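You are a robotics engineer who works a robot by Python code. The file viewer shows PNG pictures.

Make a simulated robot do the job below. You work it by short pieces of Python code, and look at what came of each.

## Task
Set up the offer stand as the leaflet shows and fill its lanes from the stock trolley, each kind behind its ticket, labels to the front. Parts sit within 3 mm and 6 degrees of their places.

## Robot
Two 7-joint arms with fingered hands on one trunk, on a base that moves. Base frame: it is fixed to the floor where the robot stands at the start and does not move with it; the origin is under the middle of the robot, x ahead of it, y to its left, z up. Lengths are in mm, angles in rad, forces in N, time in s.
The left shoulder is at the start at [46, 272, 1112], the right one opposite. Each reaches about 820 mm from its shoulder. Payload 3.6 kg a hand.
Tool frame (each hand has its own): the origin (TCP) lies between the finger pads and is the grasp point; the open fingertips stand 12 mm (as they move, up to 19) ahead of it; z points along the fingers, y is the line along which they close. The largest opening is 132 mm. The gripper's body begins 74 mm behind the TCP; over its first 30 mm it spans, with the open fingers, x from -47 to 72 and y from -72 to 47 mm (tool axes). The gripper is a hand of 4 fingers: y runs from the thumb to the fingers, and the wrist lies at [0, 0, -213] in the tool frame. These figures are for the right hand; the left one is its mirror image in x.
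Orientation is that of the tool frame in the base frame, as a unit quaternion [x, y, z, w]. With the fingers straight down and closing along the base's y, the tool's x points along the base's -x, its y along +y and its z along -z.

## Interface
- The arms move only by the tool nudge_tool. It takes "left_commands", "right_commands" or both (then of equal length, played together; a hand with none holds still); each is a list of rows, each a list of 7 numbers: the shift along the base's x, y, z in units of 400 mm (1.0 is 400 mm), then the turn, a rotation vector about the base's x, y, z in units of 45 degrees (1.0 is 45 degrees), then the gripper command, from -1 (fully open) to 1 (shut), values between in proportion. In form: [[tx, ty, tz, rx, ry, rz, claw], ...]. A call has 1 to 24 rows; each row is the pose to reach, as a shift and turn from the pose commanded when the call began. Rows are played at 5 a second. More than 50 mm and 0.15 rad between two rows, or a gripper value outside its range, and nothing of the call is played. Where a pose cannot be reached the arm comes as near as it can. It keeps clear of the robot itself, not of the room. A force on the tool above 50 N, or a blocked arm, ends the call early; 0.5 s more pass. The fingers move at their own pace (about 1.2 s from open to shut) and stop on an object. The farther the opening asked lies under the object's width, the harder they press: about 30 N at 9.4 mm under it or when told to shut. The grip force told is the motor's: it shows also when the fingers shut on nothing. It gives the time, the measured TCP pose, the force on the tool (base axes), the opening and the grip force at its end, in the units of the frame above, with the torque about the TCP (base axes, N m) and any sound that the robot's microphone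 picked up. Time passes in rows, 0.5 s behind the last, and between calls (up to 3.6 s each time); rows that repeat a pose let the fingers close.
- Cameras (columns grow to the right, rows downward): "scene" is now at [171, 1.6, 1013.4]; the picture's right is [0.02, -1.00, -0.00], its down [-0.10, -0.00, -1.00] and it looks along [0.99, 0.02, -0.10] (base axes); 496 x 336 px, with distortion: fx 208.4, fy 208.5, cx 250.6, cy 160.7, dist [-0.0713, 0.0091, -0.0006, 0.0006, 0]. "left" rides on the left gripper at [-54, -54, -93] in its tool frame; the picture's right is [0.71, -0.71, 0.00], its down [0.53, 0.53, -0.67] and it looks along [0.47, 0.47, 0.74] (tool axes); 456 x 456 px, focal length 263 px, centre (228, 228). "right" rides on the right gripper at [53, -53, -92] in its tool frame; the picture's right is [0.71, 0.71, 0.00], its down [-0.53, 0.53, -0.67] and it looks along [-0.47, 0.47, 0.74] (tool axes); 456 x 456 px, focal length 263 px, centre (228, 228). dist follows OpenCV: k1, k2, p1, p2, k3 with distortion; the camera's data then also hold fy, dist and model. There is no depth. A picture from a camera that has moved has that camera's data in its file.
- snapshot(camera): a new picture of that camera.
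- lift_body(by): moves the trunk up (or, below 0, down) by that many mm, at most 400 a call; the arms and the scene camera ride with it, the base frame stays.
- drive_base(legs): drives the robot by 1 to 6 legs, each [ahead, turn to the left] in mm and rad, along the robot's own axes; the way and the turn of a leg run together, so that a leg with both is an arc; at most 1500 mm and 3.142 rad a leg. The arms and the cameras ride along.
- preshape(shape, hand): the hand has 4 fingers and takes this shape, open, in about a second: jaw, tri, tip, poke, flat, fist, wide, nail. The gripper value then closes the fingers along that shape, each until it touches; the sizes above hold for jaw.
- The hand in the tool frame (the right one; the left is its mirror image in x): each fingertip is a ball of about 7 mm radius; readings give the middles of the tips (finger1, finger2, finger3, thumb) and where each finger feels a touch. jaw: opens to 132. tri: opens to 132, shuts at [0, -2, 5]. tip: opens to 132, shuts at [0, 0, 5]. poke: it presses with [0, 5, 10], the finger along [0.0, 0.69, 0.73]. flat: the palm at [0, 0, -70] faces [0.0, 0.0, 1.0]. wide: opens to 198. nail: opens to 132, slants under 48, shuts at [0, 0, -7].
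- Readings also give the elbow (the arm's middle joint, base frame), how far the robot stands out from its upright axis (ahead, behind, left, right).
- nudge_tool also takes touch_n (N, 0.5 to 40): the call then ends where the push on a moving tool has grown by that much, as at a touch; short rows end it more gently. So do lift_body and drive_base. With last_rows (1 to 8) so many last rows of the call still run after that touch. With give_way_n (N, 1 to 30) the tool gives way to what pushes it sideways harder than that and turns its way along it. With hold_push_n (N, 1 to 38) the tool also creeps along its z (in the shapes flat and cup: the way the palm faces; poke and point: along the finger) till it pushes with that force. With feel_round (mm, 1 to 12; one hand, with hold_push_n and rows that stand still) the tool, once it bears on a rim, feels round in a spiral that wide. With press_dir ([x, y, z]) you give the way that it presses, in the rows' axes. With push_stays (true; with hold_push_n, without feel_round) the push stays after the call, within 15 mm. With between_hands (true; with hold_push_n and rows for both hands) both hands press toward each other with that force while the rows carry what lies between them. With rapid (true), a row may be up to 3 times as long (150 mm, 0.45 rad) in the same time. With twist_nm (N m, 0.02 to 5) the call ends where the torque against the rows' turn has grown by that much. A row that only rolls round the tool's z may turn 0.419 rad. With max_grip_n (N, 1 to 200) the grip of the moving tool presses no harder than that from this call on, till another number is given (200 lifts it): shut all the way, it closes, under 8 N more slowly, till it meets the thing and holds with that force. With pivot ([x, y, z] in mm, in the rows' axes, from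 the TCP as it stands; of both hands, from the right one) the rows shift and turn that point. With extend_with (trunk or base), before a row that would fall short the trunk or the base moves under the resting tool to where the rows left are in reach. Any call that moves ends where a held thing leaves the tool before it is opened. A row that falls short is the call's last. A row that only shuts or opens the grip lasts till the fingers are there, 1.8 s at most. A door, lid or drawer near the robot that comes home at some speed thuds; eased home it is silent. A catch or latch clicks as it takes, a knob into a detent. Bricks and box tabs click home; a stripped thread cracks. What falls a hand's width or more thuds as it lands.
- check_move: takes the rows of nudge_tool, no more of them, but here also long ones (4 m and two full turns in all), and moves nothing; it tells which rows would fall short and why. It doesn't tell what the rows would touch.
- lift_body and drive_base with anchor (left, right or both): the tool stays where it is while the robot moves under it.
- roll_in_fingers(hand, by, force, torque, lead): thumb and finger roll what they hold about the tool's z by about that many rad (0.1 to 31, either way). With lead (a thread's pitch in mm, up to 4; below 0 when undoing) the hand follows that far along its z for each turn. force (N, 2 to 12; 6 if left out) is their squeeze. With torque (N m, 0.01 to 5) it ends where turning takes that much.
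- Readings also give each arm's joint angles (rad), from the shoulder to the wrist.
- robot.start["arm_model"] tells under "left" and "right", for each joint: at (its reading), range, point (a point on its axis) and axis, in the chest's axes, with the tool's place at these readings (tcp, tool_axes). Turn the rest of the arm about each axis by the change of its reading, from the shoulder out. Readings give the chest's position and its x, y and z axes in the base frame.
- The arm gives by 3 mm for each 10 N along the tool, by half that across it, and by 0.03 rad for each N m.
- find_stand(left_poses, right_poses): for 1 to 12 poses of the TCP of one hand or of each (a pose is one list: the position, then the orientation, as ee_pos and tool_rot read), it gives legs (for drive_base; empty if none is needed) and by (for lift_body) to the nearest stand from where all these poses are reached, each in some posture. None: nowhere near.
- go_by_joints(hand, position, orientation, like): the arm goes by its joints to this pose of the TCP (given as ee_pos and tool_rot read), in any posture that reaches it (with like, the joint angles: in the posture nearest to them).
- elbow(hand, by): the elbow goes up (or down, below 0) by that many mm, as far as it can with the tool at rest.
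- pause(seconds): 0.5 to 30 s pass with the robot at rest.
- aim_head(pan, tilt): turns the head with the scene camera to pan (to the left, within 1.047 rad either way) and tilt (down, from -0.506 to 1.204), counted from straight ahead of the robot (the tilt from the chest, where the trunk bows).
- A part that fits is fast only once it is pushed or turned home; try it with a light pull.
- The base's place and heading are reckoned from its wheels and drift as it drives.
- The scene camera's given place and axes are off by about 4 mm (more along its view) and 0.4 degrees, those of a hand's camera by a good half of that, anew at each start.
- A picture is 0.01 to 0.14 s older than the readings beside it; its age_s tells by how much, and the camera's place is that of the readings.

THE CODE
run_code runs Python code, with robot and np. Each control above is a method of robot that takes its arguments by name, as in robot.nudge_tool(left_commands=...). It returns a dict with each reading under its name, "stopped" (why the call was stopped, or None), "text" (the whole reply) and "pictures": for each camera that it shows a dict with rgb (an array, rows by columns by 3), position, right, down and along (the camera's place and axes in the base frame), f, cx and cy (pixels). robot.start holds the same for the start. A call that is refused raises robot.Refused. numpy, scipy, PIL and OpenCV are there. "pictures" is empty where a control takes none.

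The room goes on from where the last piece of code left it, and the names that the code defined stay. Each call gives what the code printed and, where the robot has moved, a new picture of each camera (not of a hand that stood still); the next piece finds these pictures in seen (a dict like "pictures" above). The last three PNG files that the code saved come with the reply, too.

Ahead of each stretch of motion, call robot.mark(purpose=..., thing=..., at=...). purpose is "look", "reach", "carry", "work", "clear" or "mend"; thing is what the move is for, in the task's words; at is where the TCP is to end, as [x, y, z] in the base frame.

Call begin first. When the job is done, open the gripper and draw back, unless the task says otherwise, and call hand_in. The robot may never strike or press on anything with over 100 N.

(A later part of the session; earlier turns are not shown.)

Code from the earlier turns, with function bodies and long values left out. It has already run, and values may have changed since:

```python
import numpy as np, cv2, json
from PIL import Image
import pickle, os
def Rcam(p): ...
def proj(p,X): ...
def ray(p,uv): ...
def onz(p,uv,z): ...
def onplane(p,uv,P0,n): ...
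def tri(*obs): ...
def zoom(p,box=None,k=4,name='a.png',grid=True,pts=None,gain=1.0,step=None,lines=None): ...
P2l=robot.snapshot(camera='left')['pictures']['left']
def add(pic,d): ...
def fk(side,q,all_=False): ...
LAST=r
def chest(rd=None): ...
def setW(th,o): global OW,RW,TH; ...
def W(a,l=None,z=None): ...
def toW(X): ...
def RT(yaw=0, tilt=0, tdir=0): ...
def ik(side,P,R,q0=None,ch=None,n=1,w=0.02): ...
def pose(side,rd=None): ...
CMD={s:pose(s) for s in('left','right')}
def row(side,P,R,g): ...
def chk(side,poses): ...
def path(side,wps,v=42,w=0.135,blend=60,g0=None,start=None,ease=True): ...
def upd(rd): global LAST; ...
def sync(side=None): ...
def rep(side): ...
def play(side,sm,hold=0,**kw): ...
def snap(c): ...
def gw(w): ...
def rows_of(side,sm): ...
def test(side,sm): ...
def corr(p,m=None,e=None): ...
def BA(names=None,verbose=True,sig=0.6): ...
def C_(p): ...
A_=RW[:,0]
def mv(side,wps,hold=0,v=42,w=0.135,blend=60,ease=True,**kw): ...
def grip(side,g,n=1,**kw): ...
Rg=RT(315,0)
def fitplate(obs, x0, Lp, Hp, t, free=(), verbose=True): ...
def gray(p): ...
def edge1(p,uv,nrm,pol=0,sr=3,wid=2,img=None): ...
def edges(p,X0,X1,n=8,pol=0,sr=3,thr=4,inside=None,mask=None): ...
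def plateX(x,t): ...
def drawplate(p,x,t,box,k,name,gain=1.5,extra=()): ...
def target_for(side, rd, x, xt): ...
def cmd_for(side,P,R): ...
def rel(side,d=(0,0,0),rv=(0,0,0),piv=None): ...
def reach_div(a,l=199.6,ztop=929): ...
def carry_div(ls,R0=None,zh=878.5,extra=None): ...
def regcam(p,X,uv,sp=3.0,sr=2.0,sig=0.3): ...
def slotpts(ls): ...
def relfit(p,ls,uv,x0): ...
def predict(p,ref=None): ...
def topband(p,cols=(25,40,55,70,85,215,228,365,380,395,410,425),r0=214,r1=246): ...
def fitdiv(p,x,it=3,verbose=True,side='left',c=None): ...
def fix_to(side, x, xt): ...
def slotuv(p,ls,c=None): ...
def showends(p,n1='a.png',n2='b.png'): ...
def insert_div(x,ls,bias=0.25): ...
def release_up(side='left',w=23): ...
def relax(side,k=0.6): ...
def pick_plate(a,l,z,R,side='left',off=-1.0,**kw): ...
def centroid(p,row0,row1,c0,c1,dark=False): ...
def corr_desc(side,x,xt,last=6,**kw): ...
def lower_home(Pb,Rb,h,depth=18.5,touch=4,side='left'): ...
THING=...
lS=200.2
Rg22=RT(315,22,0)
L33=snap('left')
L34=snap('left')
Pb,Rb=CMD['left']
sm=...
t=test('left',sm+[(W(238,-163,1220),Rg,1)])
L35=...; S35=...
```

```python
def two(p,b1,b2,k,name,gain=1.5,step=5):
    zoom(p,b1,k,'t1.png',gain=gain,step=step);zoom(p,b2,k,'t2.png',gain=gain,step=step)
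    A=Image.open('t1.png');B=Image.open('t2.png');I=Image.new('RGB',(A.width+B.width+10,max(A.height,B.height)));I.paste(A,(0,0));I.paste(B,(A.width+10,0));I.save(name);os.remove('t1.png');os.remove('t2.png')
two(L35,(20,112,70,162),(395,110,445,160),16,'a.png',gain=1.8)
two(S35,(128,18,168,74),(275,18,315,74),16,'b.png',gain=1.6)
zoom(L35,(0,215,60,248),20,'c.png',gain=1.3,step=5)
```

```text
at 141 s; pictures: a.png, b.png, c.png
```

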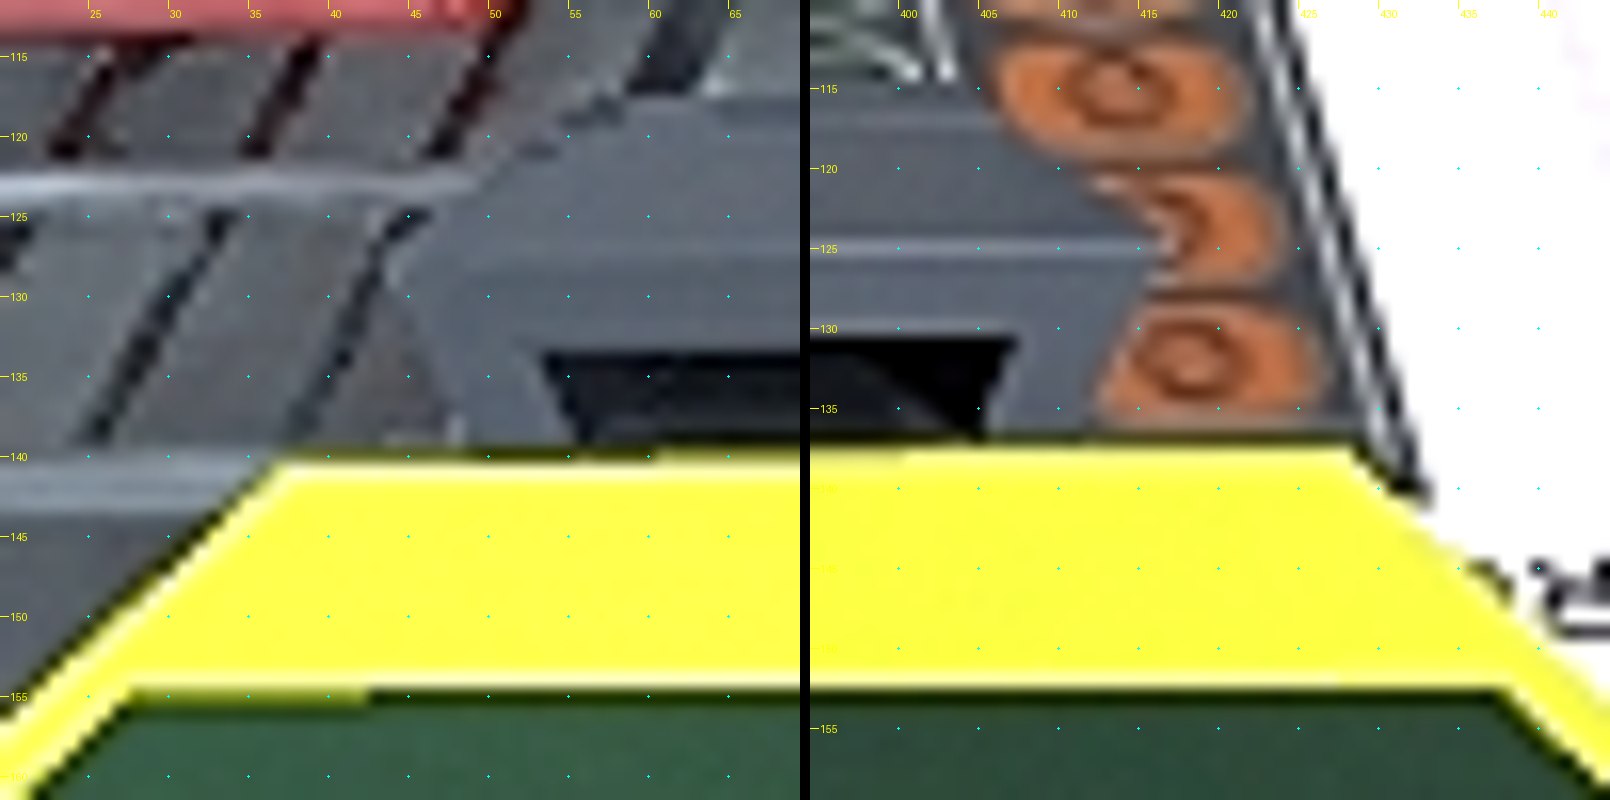

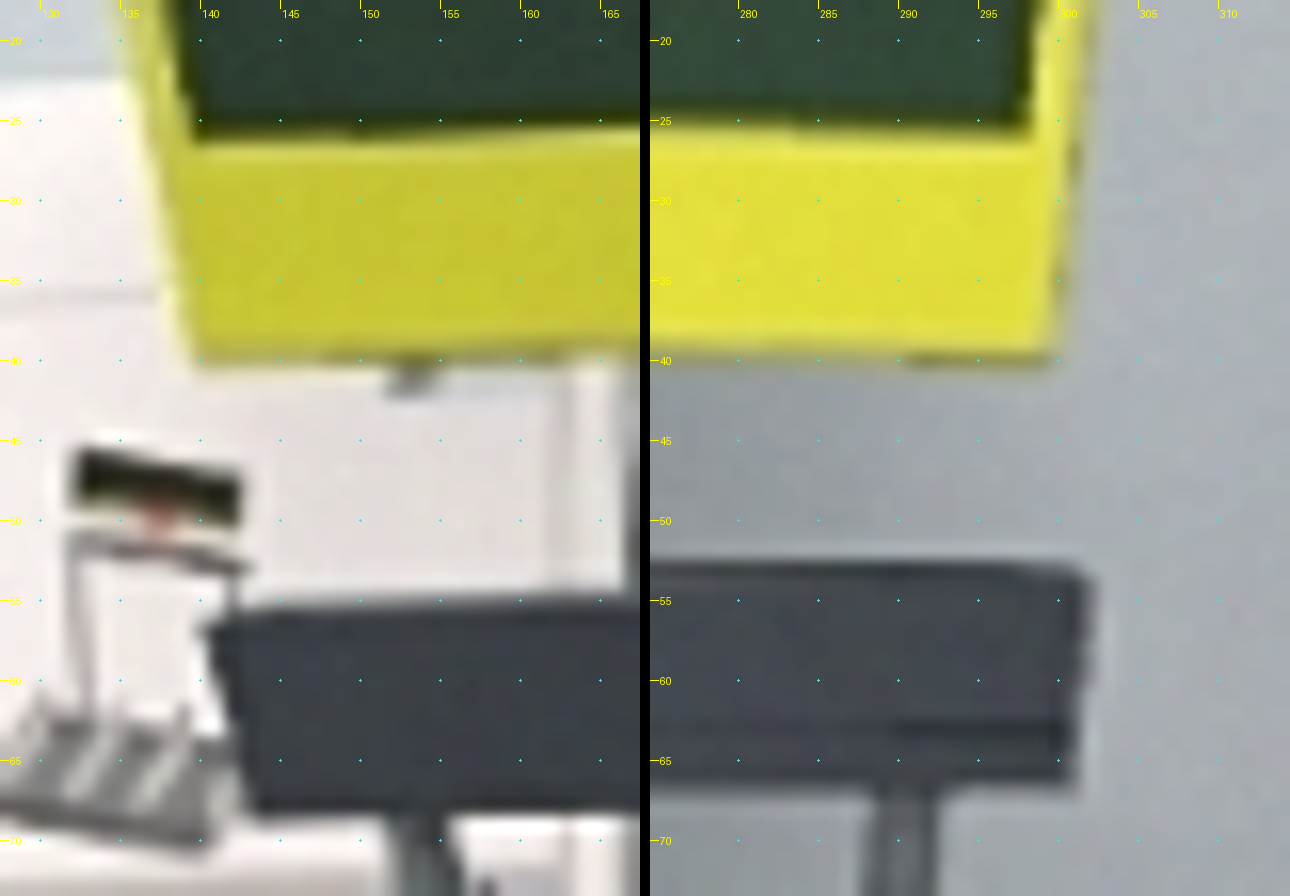

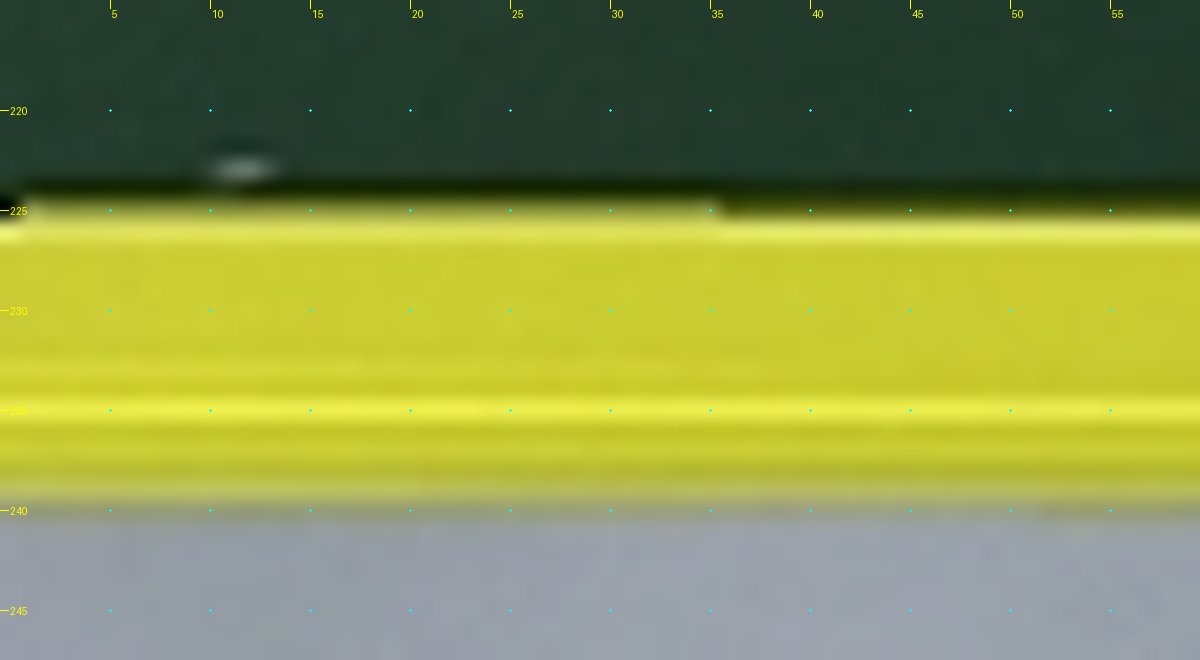

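```python
c=C_(L35);cs=C_(S35);Q={}
for n,a,b in [('sBR',(37,140.3),(299.7,40.1)),('sBL',(428.5,137.4),(139.6,40.4)),('gR',(27.5,155.2),(298.4,26.2)),('gL',(438,152.5),(139.6,26.4)),('bR',(43.7,128),(302,54.0)),('bL',(417.3,125),(140.3,56.8))]:
    X,e=tri((c,a),(cs,b));Q[n]=toW(X);print(n,toW(X),e)
zb=(Q['bR'][2]+Q['bL'][2])/2
print('slot near edge',[toW(onz(c,uv,zb)) for uv in [(53.2,133.4),(407.6,130.5)]])
print('P2l slot',[toW(onz(C_(P2l),uv,1163)) for uv in [(68.7,42.7),(71.8,45),(89,1),(94,3)]])
Pt,Rt=pose('left')
print('top',[toW(onplane(c,uv,W(235.3,0,0),A_)) for uv in [(20,224.8),(20,233.8),(440,225.3)]])
```

```text
sBR [ 231.8 -291.9 1184.7] [[-0.5, 0.1], [-0.2, 0.1]]
sBL [ 230.3  -33.7 1187.3] [[1.0, -0.1], [0.3, 0.1]]
gR [ 232.9 -287.9 1204. ] [[-0.7, 0.1], [-0.2, 0.2]]
gL [ 231.2  -38.7 1207.2] [[1.3, -0.1], [0.4, 0.2]]
bR [ 231.3 -298.  1164.2] [[-0.5, 0.0], [-0.2, 0.1]]
bL [ 231.6  -27.3 1162.4] [[0.6, -0.1], [0.2, 0.1]]
slot near edge [array([ 235.7, -293.2, 1163.3]), array([ 235.3,  -33.5, 1163.3])]
P2l slot [array([ 239.2,  -32.4, 1163. ]), array([ 234.9,  -33. , 1163. ]), array([ 240.7,  -97. , 1163. ]), array([ 235.1, -100. , 1163. ])]
top [array([ 235.3, -256.1, 1266.5]), array([ 235.3, -252.6, 1272.4]), array([ 235.3,  -72.3, 1268. ])]
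at 141 s; pictures: none, as the robot has not moved
```

```python
x35=np.r_[231.05,-162.8,1186,0.017,0.05,0.0074]
corr_desc('left',x35,[235.9,-163.35,1167.8,0,0,0])
L36=snap('left');S36=snap('scene')
two(L36,(18,122,58,162),(405,120,445,160),20,'a.png',gain=1.6)
two(S36,(128,30,168,74),(275,30,315,74),16,'b.png',gain=1.6)
```

```text
left t 142.5 W [ 239.2 -162.4 1242.2] err [ 0.1 -0.1  0.2] rot [-0.006, -0.001, -0.003] F [-0.2 -0.3 -0.8] T [0.02, 0.03, -0.07] w 8.7 gf 29.8 stop None
   q [2.155, 0.368, -2.155, 0.972, -0.581, 1.279, 3.009] elbow [  -8.4    4.3 1504.8]
   ! left_touch: [[-5.9, 2.8, 7.4], [-2.6, 7.3, 6.2], [5.8, -2.4, 6.4], [2.3, -4.5, 3.4]]
   ! left joints allow a turn about the tool's z of: [6.109, -0.175]
at 142 s; pictures: scene, left, a.png, b.png
```

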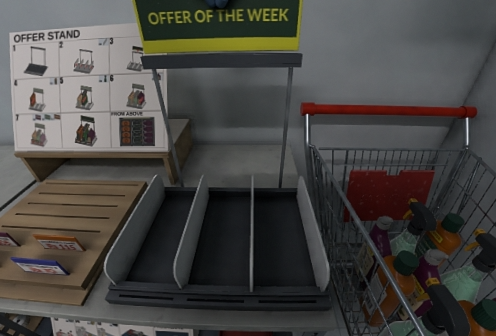

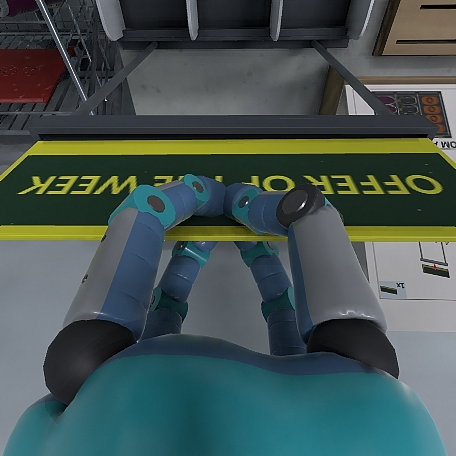

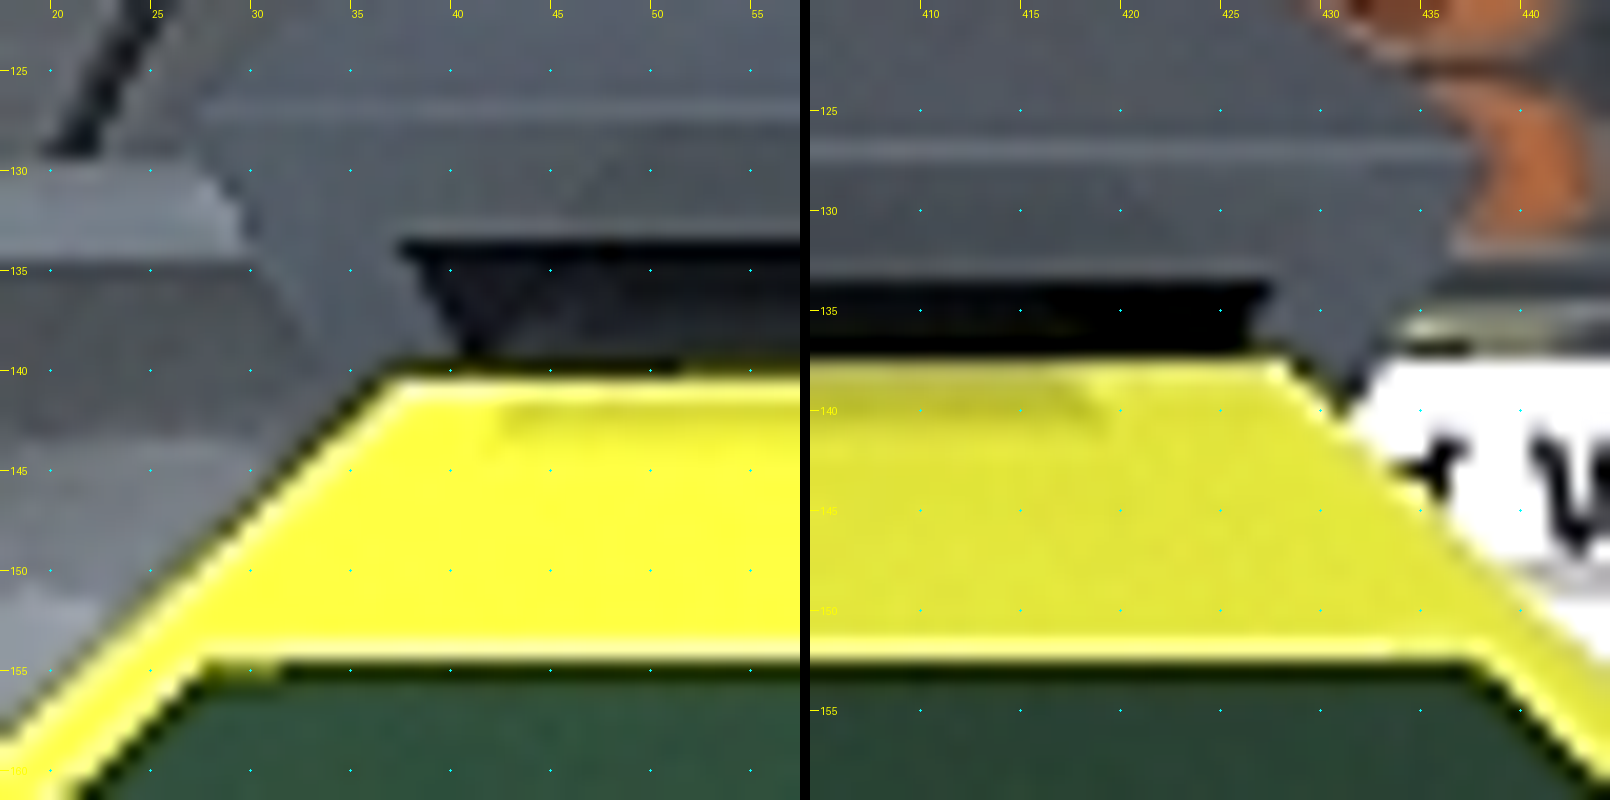

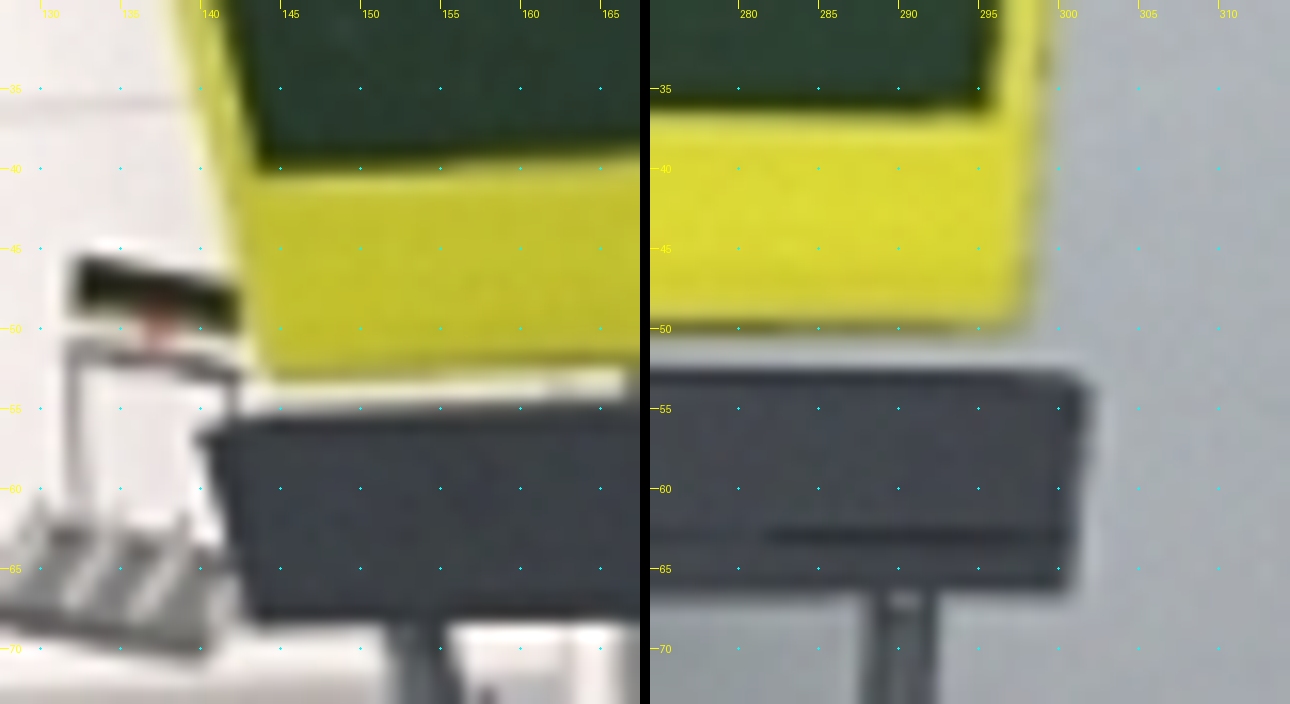

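```python
def signfit(Lp,Sp,d):
    c=C_(Lp);cs=C_(Sp);Q={}
    for n,(a,b) in d.items():
        if b is not None: Q[n]=toW(tri((c,a),(cs,b))[0])
    zb=(Q['bR'][2]+Q['bL'][2])/2
    hR=Q['sR'][2]-Q['bR'][2];hL=Q['sL'][2]-Q['bL'][2]
    sR=toW(onz(c,d['sR'][0],zb+hR));sL=toW(onz(c,d['sL'][0],zb+hL));kR=toW(onz(c,d['kR'][0],zb));kL=toW(onz(c,d['kL'][0],zb))
    print('h R,L',round(hR,1),round(hL,1),' face behind slot edge R,L',round(sR[0]-kR[0],2),round(sL[0]-kL[0],2),' end gaps R,L',round(sR[1]-kR[1],2),round(kL[1]-sL[1],2),'len',round(sL[1]-sR[1],1),round(kL[1]-kR[1],1),zb)
signfit(L36,S36,dict(sR=((37,140.3),(297.7,50.3)),sL=((428.4,137.5),(144,53.4)),bR=((26.7,127.3),(302,54.0)),bL=((438.6,127.2),(140,56.8)),kR=((37.2,133.5),None),kL=((427.9,133.5),None)))
```

```text
h R,L 4.9 4.5  face behind slot edge R,L 2.51 0.62  end gaps R,L 1.19 1.64 len 259.4 262.3 1163.3801116956831
at 142 s; pictures: none, as the robot has not moved
```

```python
robot.mark(purpose="work",thing=THING,at=W(238.5,-162.2,1222).tolist())
Pb,Rb=rel('left',(-0.75,0.2,0),(0,0,-0.0073));z0=pose('left')[0][2]
ok=play('left',[(Pb,Rb,1)]+[(Pb+[0,0,-dz],Rb,1) for dz in (2,4,6,8,10)],touch_n=2)
print(z0-pose('left')[0][2])
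L37=snap('left');S37=snap('scene')
two(L37,(18,122,58,162),(405,120,445,160),20,'a.png',gain=1.6)
two(S37,(128,30,168,74),(275,30,315,74),16,'b.png',gain=1.6)
```

```text
left t 144.2 W [ 237.9 -163.3 1233.3] err [-0.4 -1.2  1.3] rot [-0.004, -0.0, -0.004] F [-0.8 -1.   0.1] T [0.02, -0.01, 0.02] w 8.7 gf 30.0 stop None
   q [2.147, 0.367, -2.157, 0.991, -0.586, 1.257, 3.009] elbow [  -7.4    6.2 1499.6]
   ! left_touch: [[-5.2, 2.9, 8.1], [-2.5, 6.8, 6.0], [5.6, -3.0, 6.1], [1.4, -5.0, 3.1]]
   ! left joints allow a turn about the tool's z of: [6.109, -0.175]
8.900000000000091
at 144 s; pictures: scene, left, a.png, b.png
```

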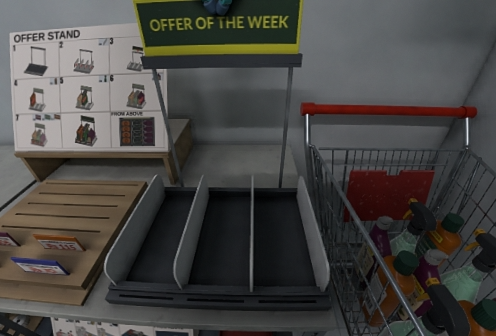

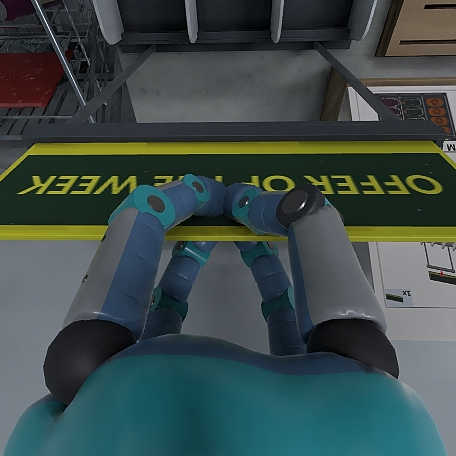

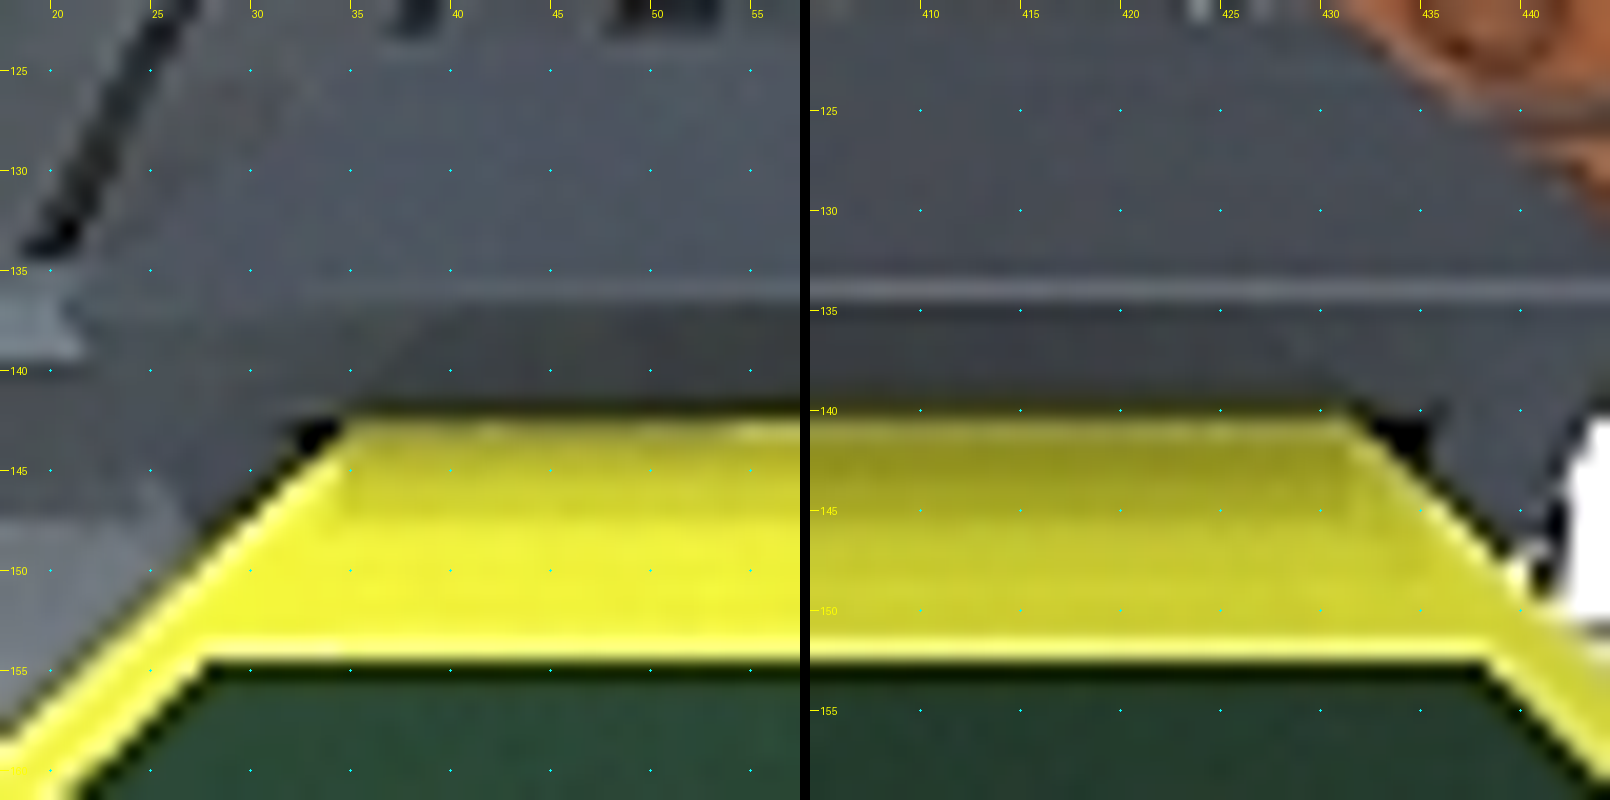

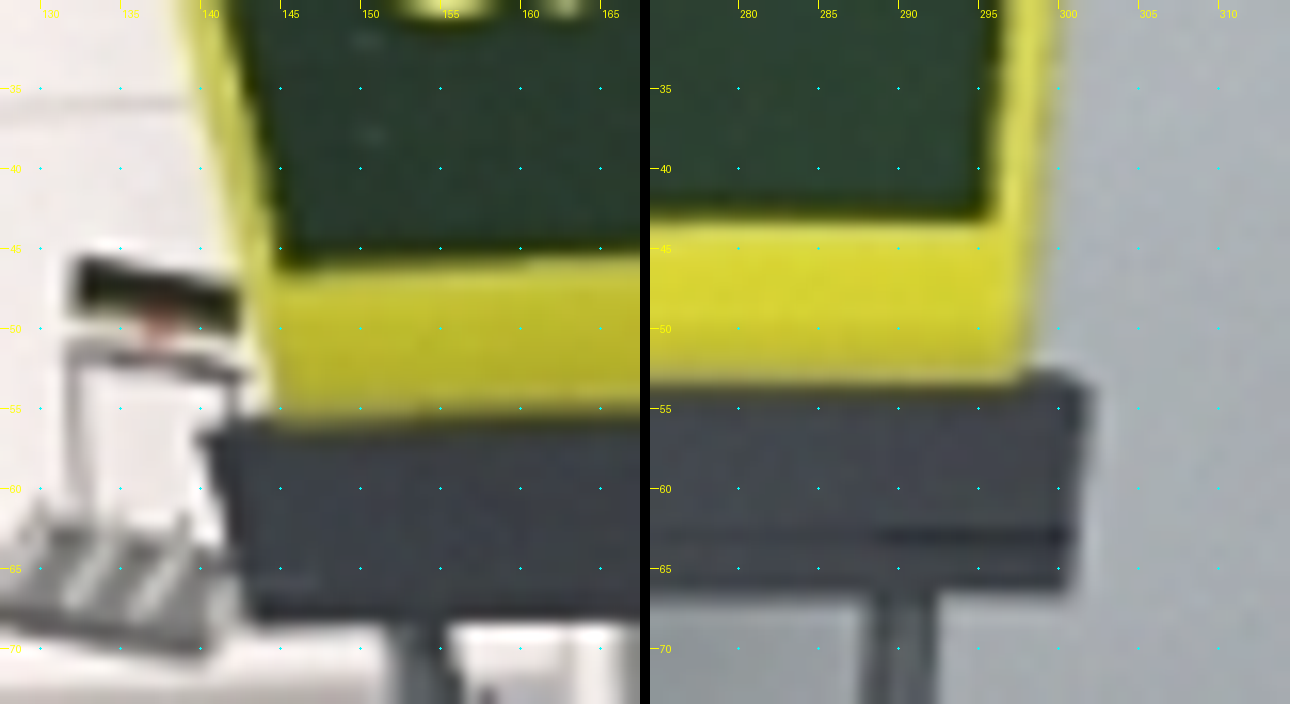

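```python
Pb,Rb=CMD['left'];z0=pose('left')[0][2]
play('left',[(Pb+[0,0,-dz],Rb,1) for dz in (3,6,8,10,12,14,16,18,20)],touch_n=7);d=z0-pose('left')[0][2];print(d)
L38=snap('left');S38=snap('scene')
two(L38,(5,125,45,165),(415,123,455,163),20,'a.png',gain=1.6)
two(S38,(128,30,168,74),(275,30,315,74),16,'b.png',gain=1.6)
```

```text
left t 146.2 W [ 237.9 -162.2 1223.8] err [0. 0. 0.] rot [0.0, 0.0, 0.0] F [-0.1  0.   0.8] T [-0.02, -0.02, 0.04] w 8.7 gf 29.5 stop stopped in row 7 (left hand): the force on the tool changed by as much as was asked; the commanded pose now lies on the row's line, as far along as the tool got
   q [2.136, 0.367, -2.161, 1.007, -0.593, 1.234, 3.014] elbow [  -5.3    6.9 1496. ]
   ! left_touch: [[-5.0, 2.9, 8.9], [-2.4, 6.8, 6.7], [5.2, -3.0, 6.8], [2.1, -3.7, 3.3]]
   ! left joints allow a turn about the tool's z of: [6.109, -0.175]
   ! stopped in row 7 (left hand): the force on the tool changed by as much as was asked; the commanded pose now lies on the row's line, as far along as the tool got
9.5
at 146 s; pictures: scene, left, a.png, b.png
```

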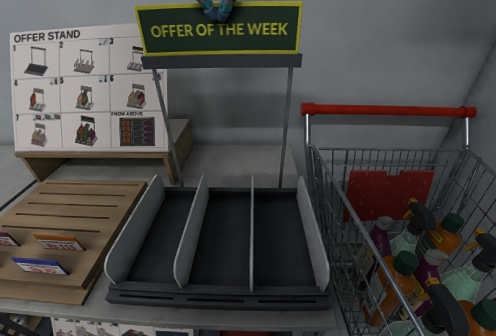

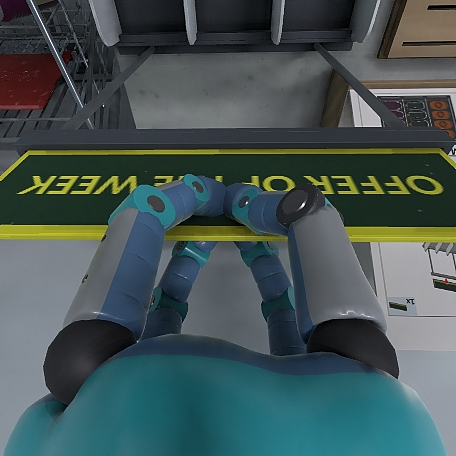

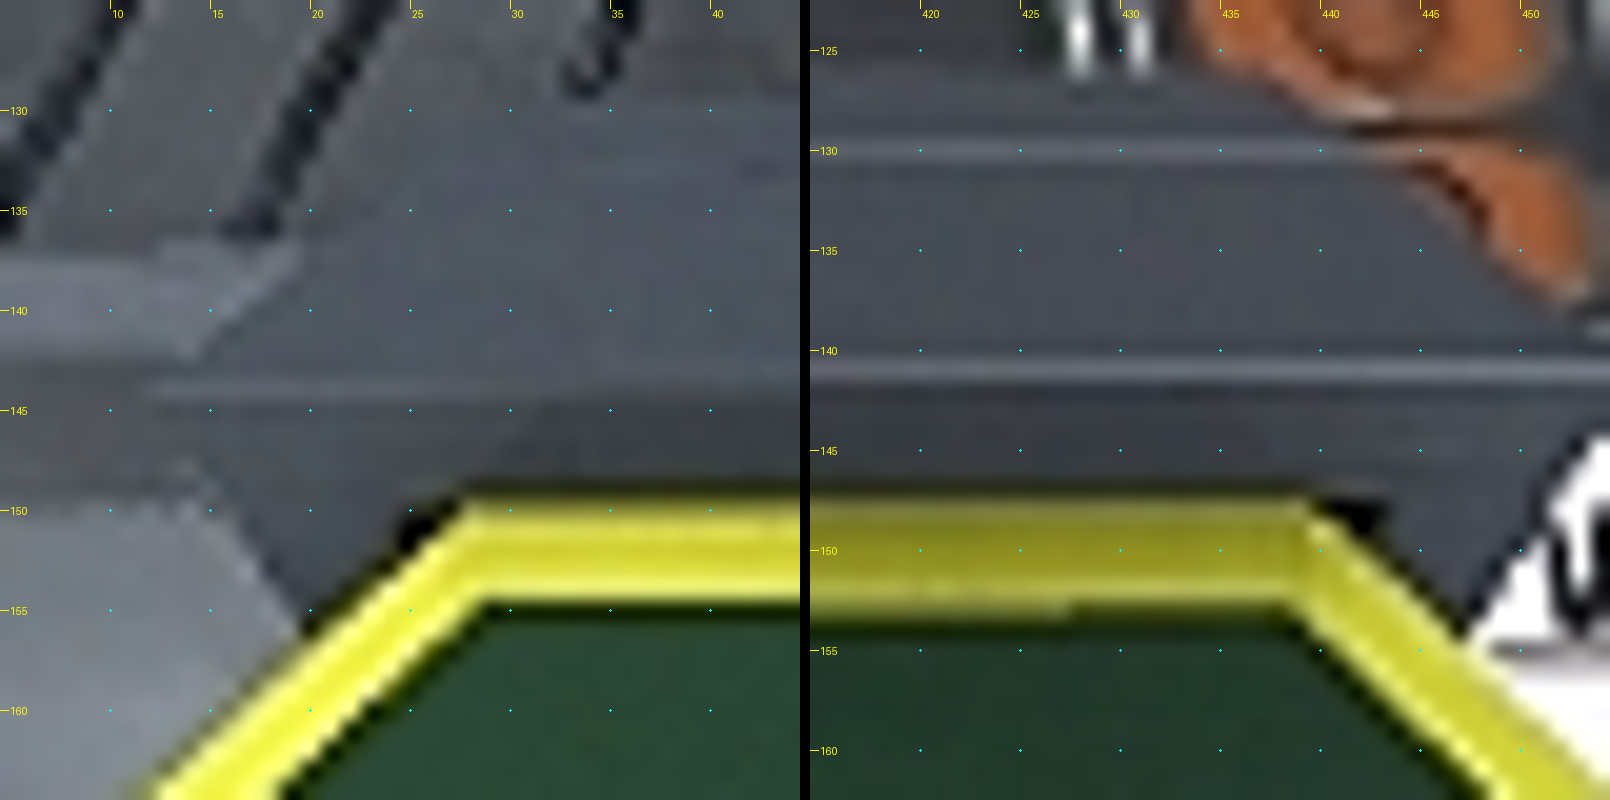

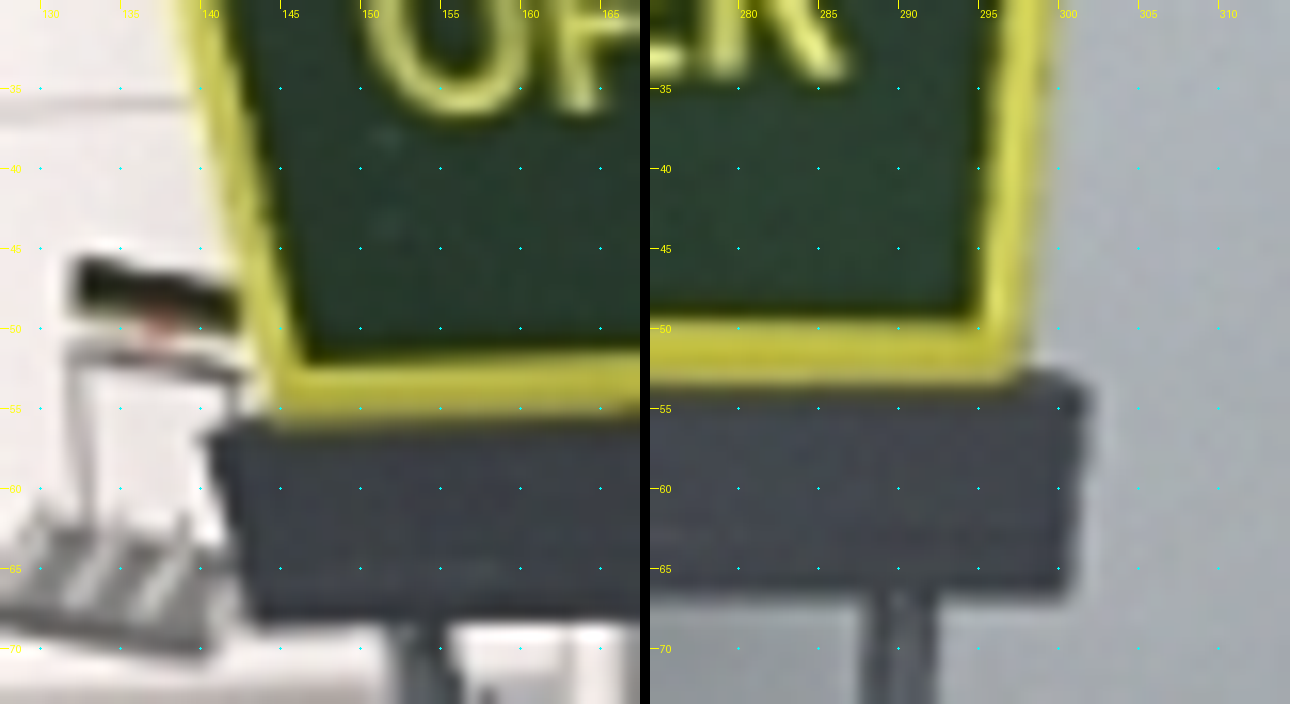

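```python
robot.mark(purpose="clear",thing=THING,at=W(60,170,1230).tolist())
Pb,Rb=CMD['left']
play('left',[(Pb,Rb,gw(32))]*2+[(Pb+[0,0,10],Rb,gw(32)),(Pb+[0,0,28],Rb,gw(32))])
mv('left',[(W(215,-150,1280),RT(310,0),None),(W(60,170,1230),RT(270,0),None)],v=44,blend=30)
S39=snap('scene')
robot.mark(purpose="look",thing="stock trolley",at=pose('right')[0].tolist())
upd(robot.aim_head(pan=-0.85,tilt=0.85))
S40=snap('scene');R40=snap('right')
zoom(S40,None,3,'a.png',gain=1.6);zoom(S39,(90,0,350,320),4,'b.png',gain=1.6)
```

```text
left t 148.2 W [ 238.2 -162.5 1250.7] err [ 0.3 -0.3 -1.1] rot [0.003, 0.005, 0.001] F [ 0.6  0.1 -0.7] T [-0.02, 0.01, -0.02] w 32.4 gf 0.1 stop None
   q [2.162, 0.375, -2.147, 0.965, -0.581, 1.299, 2.997] elbow [ -10.2    6.4 1501.4]
   ! left joints allow a turn about the tool's z of: [6.109, -0.175]
left t 150.7 W [  61.   171.6 1227.2] err [ 1.   1.6 -2.8] rot [0.005, -0.005, -0.003] F [ 0.5 -0.2  0. ] T [0.02, -0.01, 0.02] w 32.4 gf 0.0 stop None
   q [2.251, 1.588, -2.178, 2.016, -1.159, 1.356, 2.194] elbow [-186.1  312.9 1491.2]
   ! left joints allow a turn about the tool's z of: [5.236, -0.873]
at 152 s; pictures: scene, left, a.png, b.png
```

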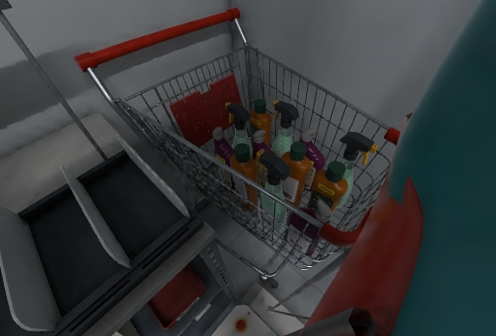

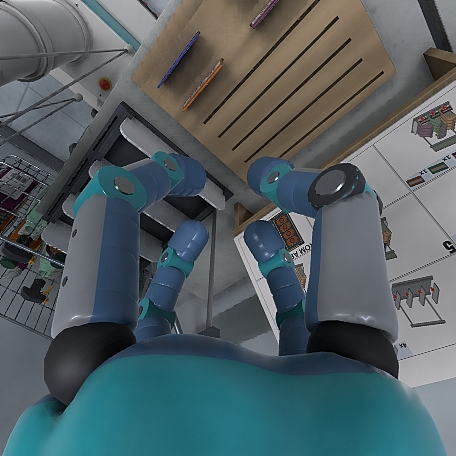

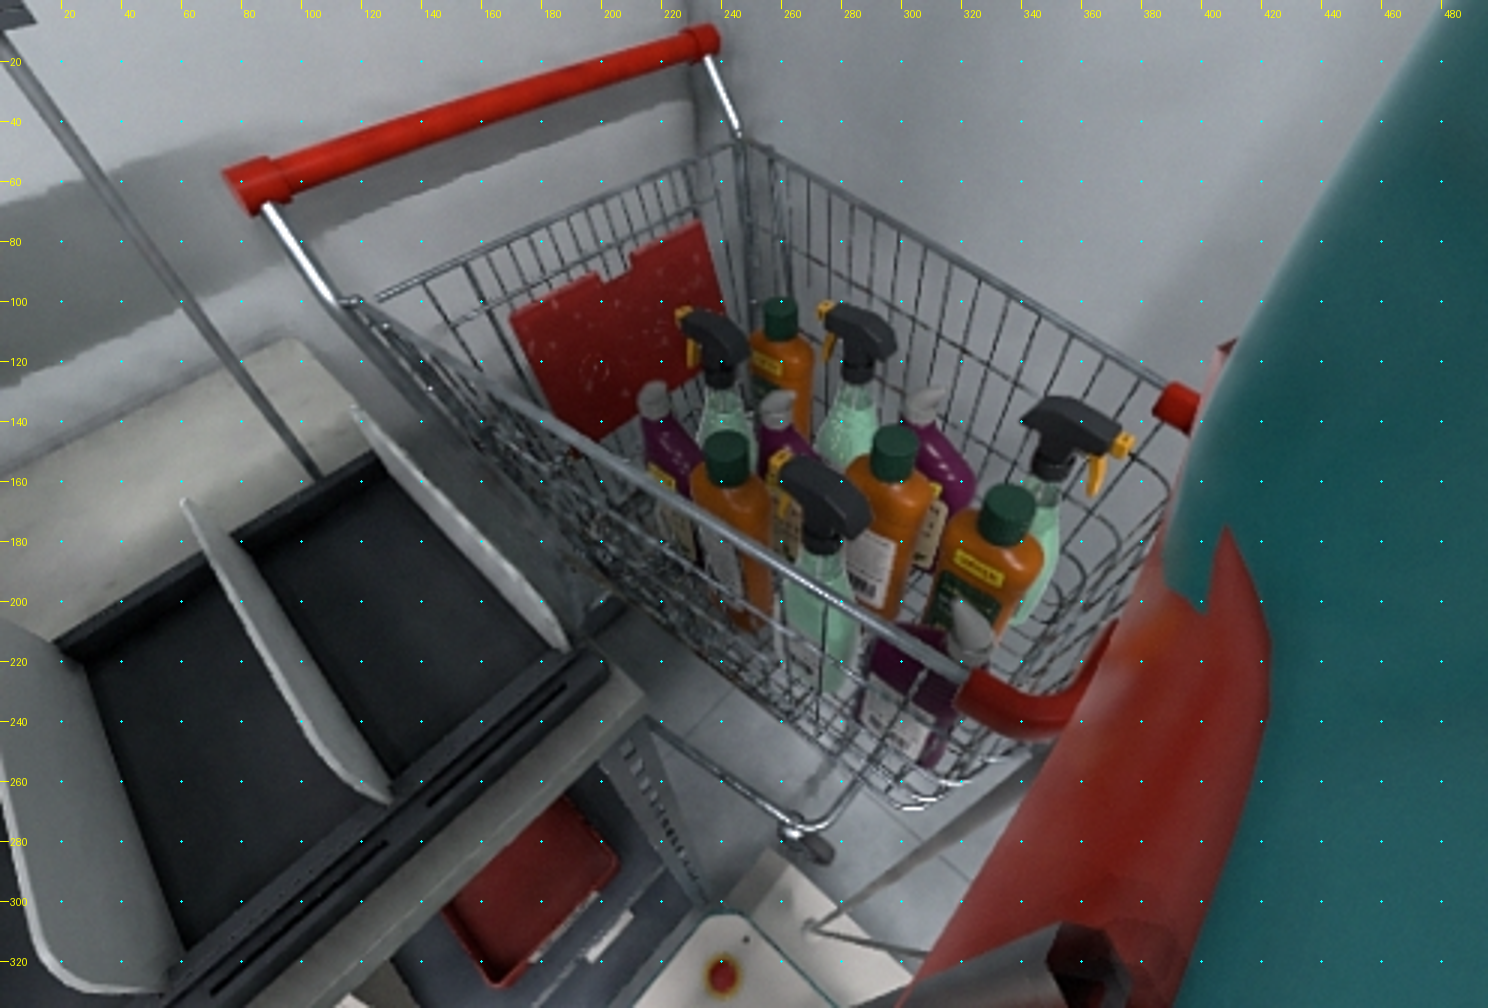

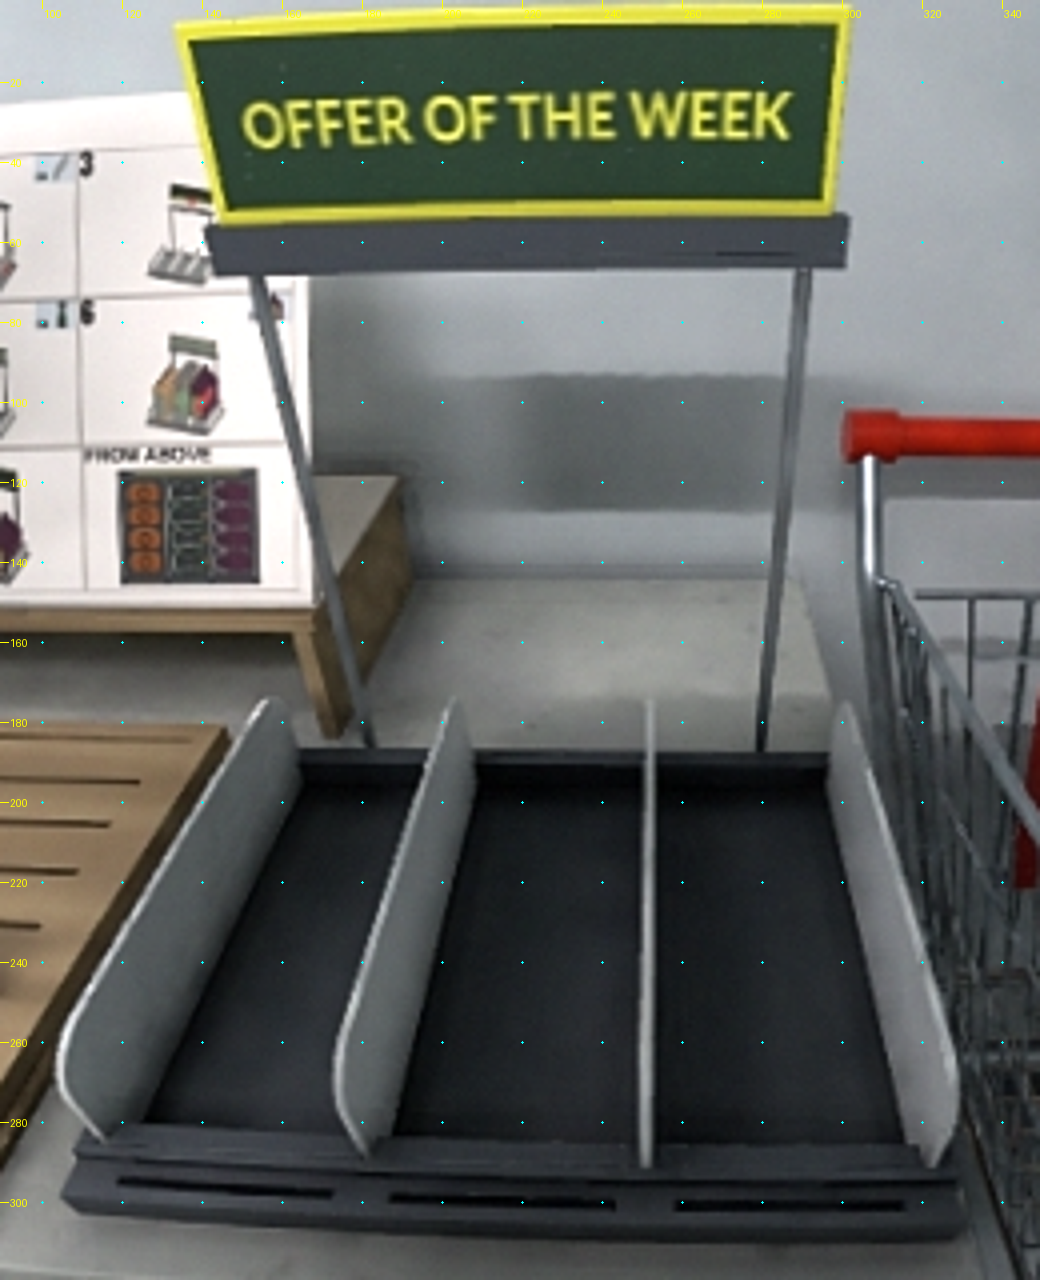

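```python
zoom(S40,(200,85,400,270),7,'a.png',gain=1.7)
zoom(R40,(100,0,300,100),8,'b.png',gain=2.2)
zoom(S39,(340,180,496,336),8,'c.png',gain=1.8)
```

```text
at 152 s; pictures: a.png, b.png, c.png
```

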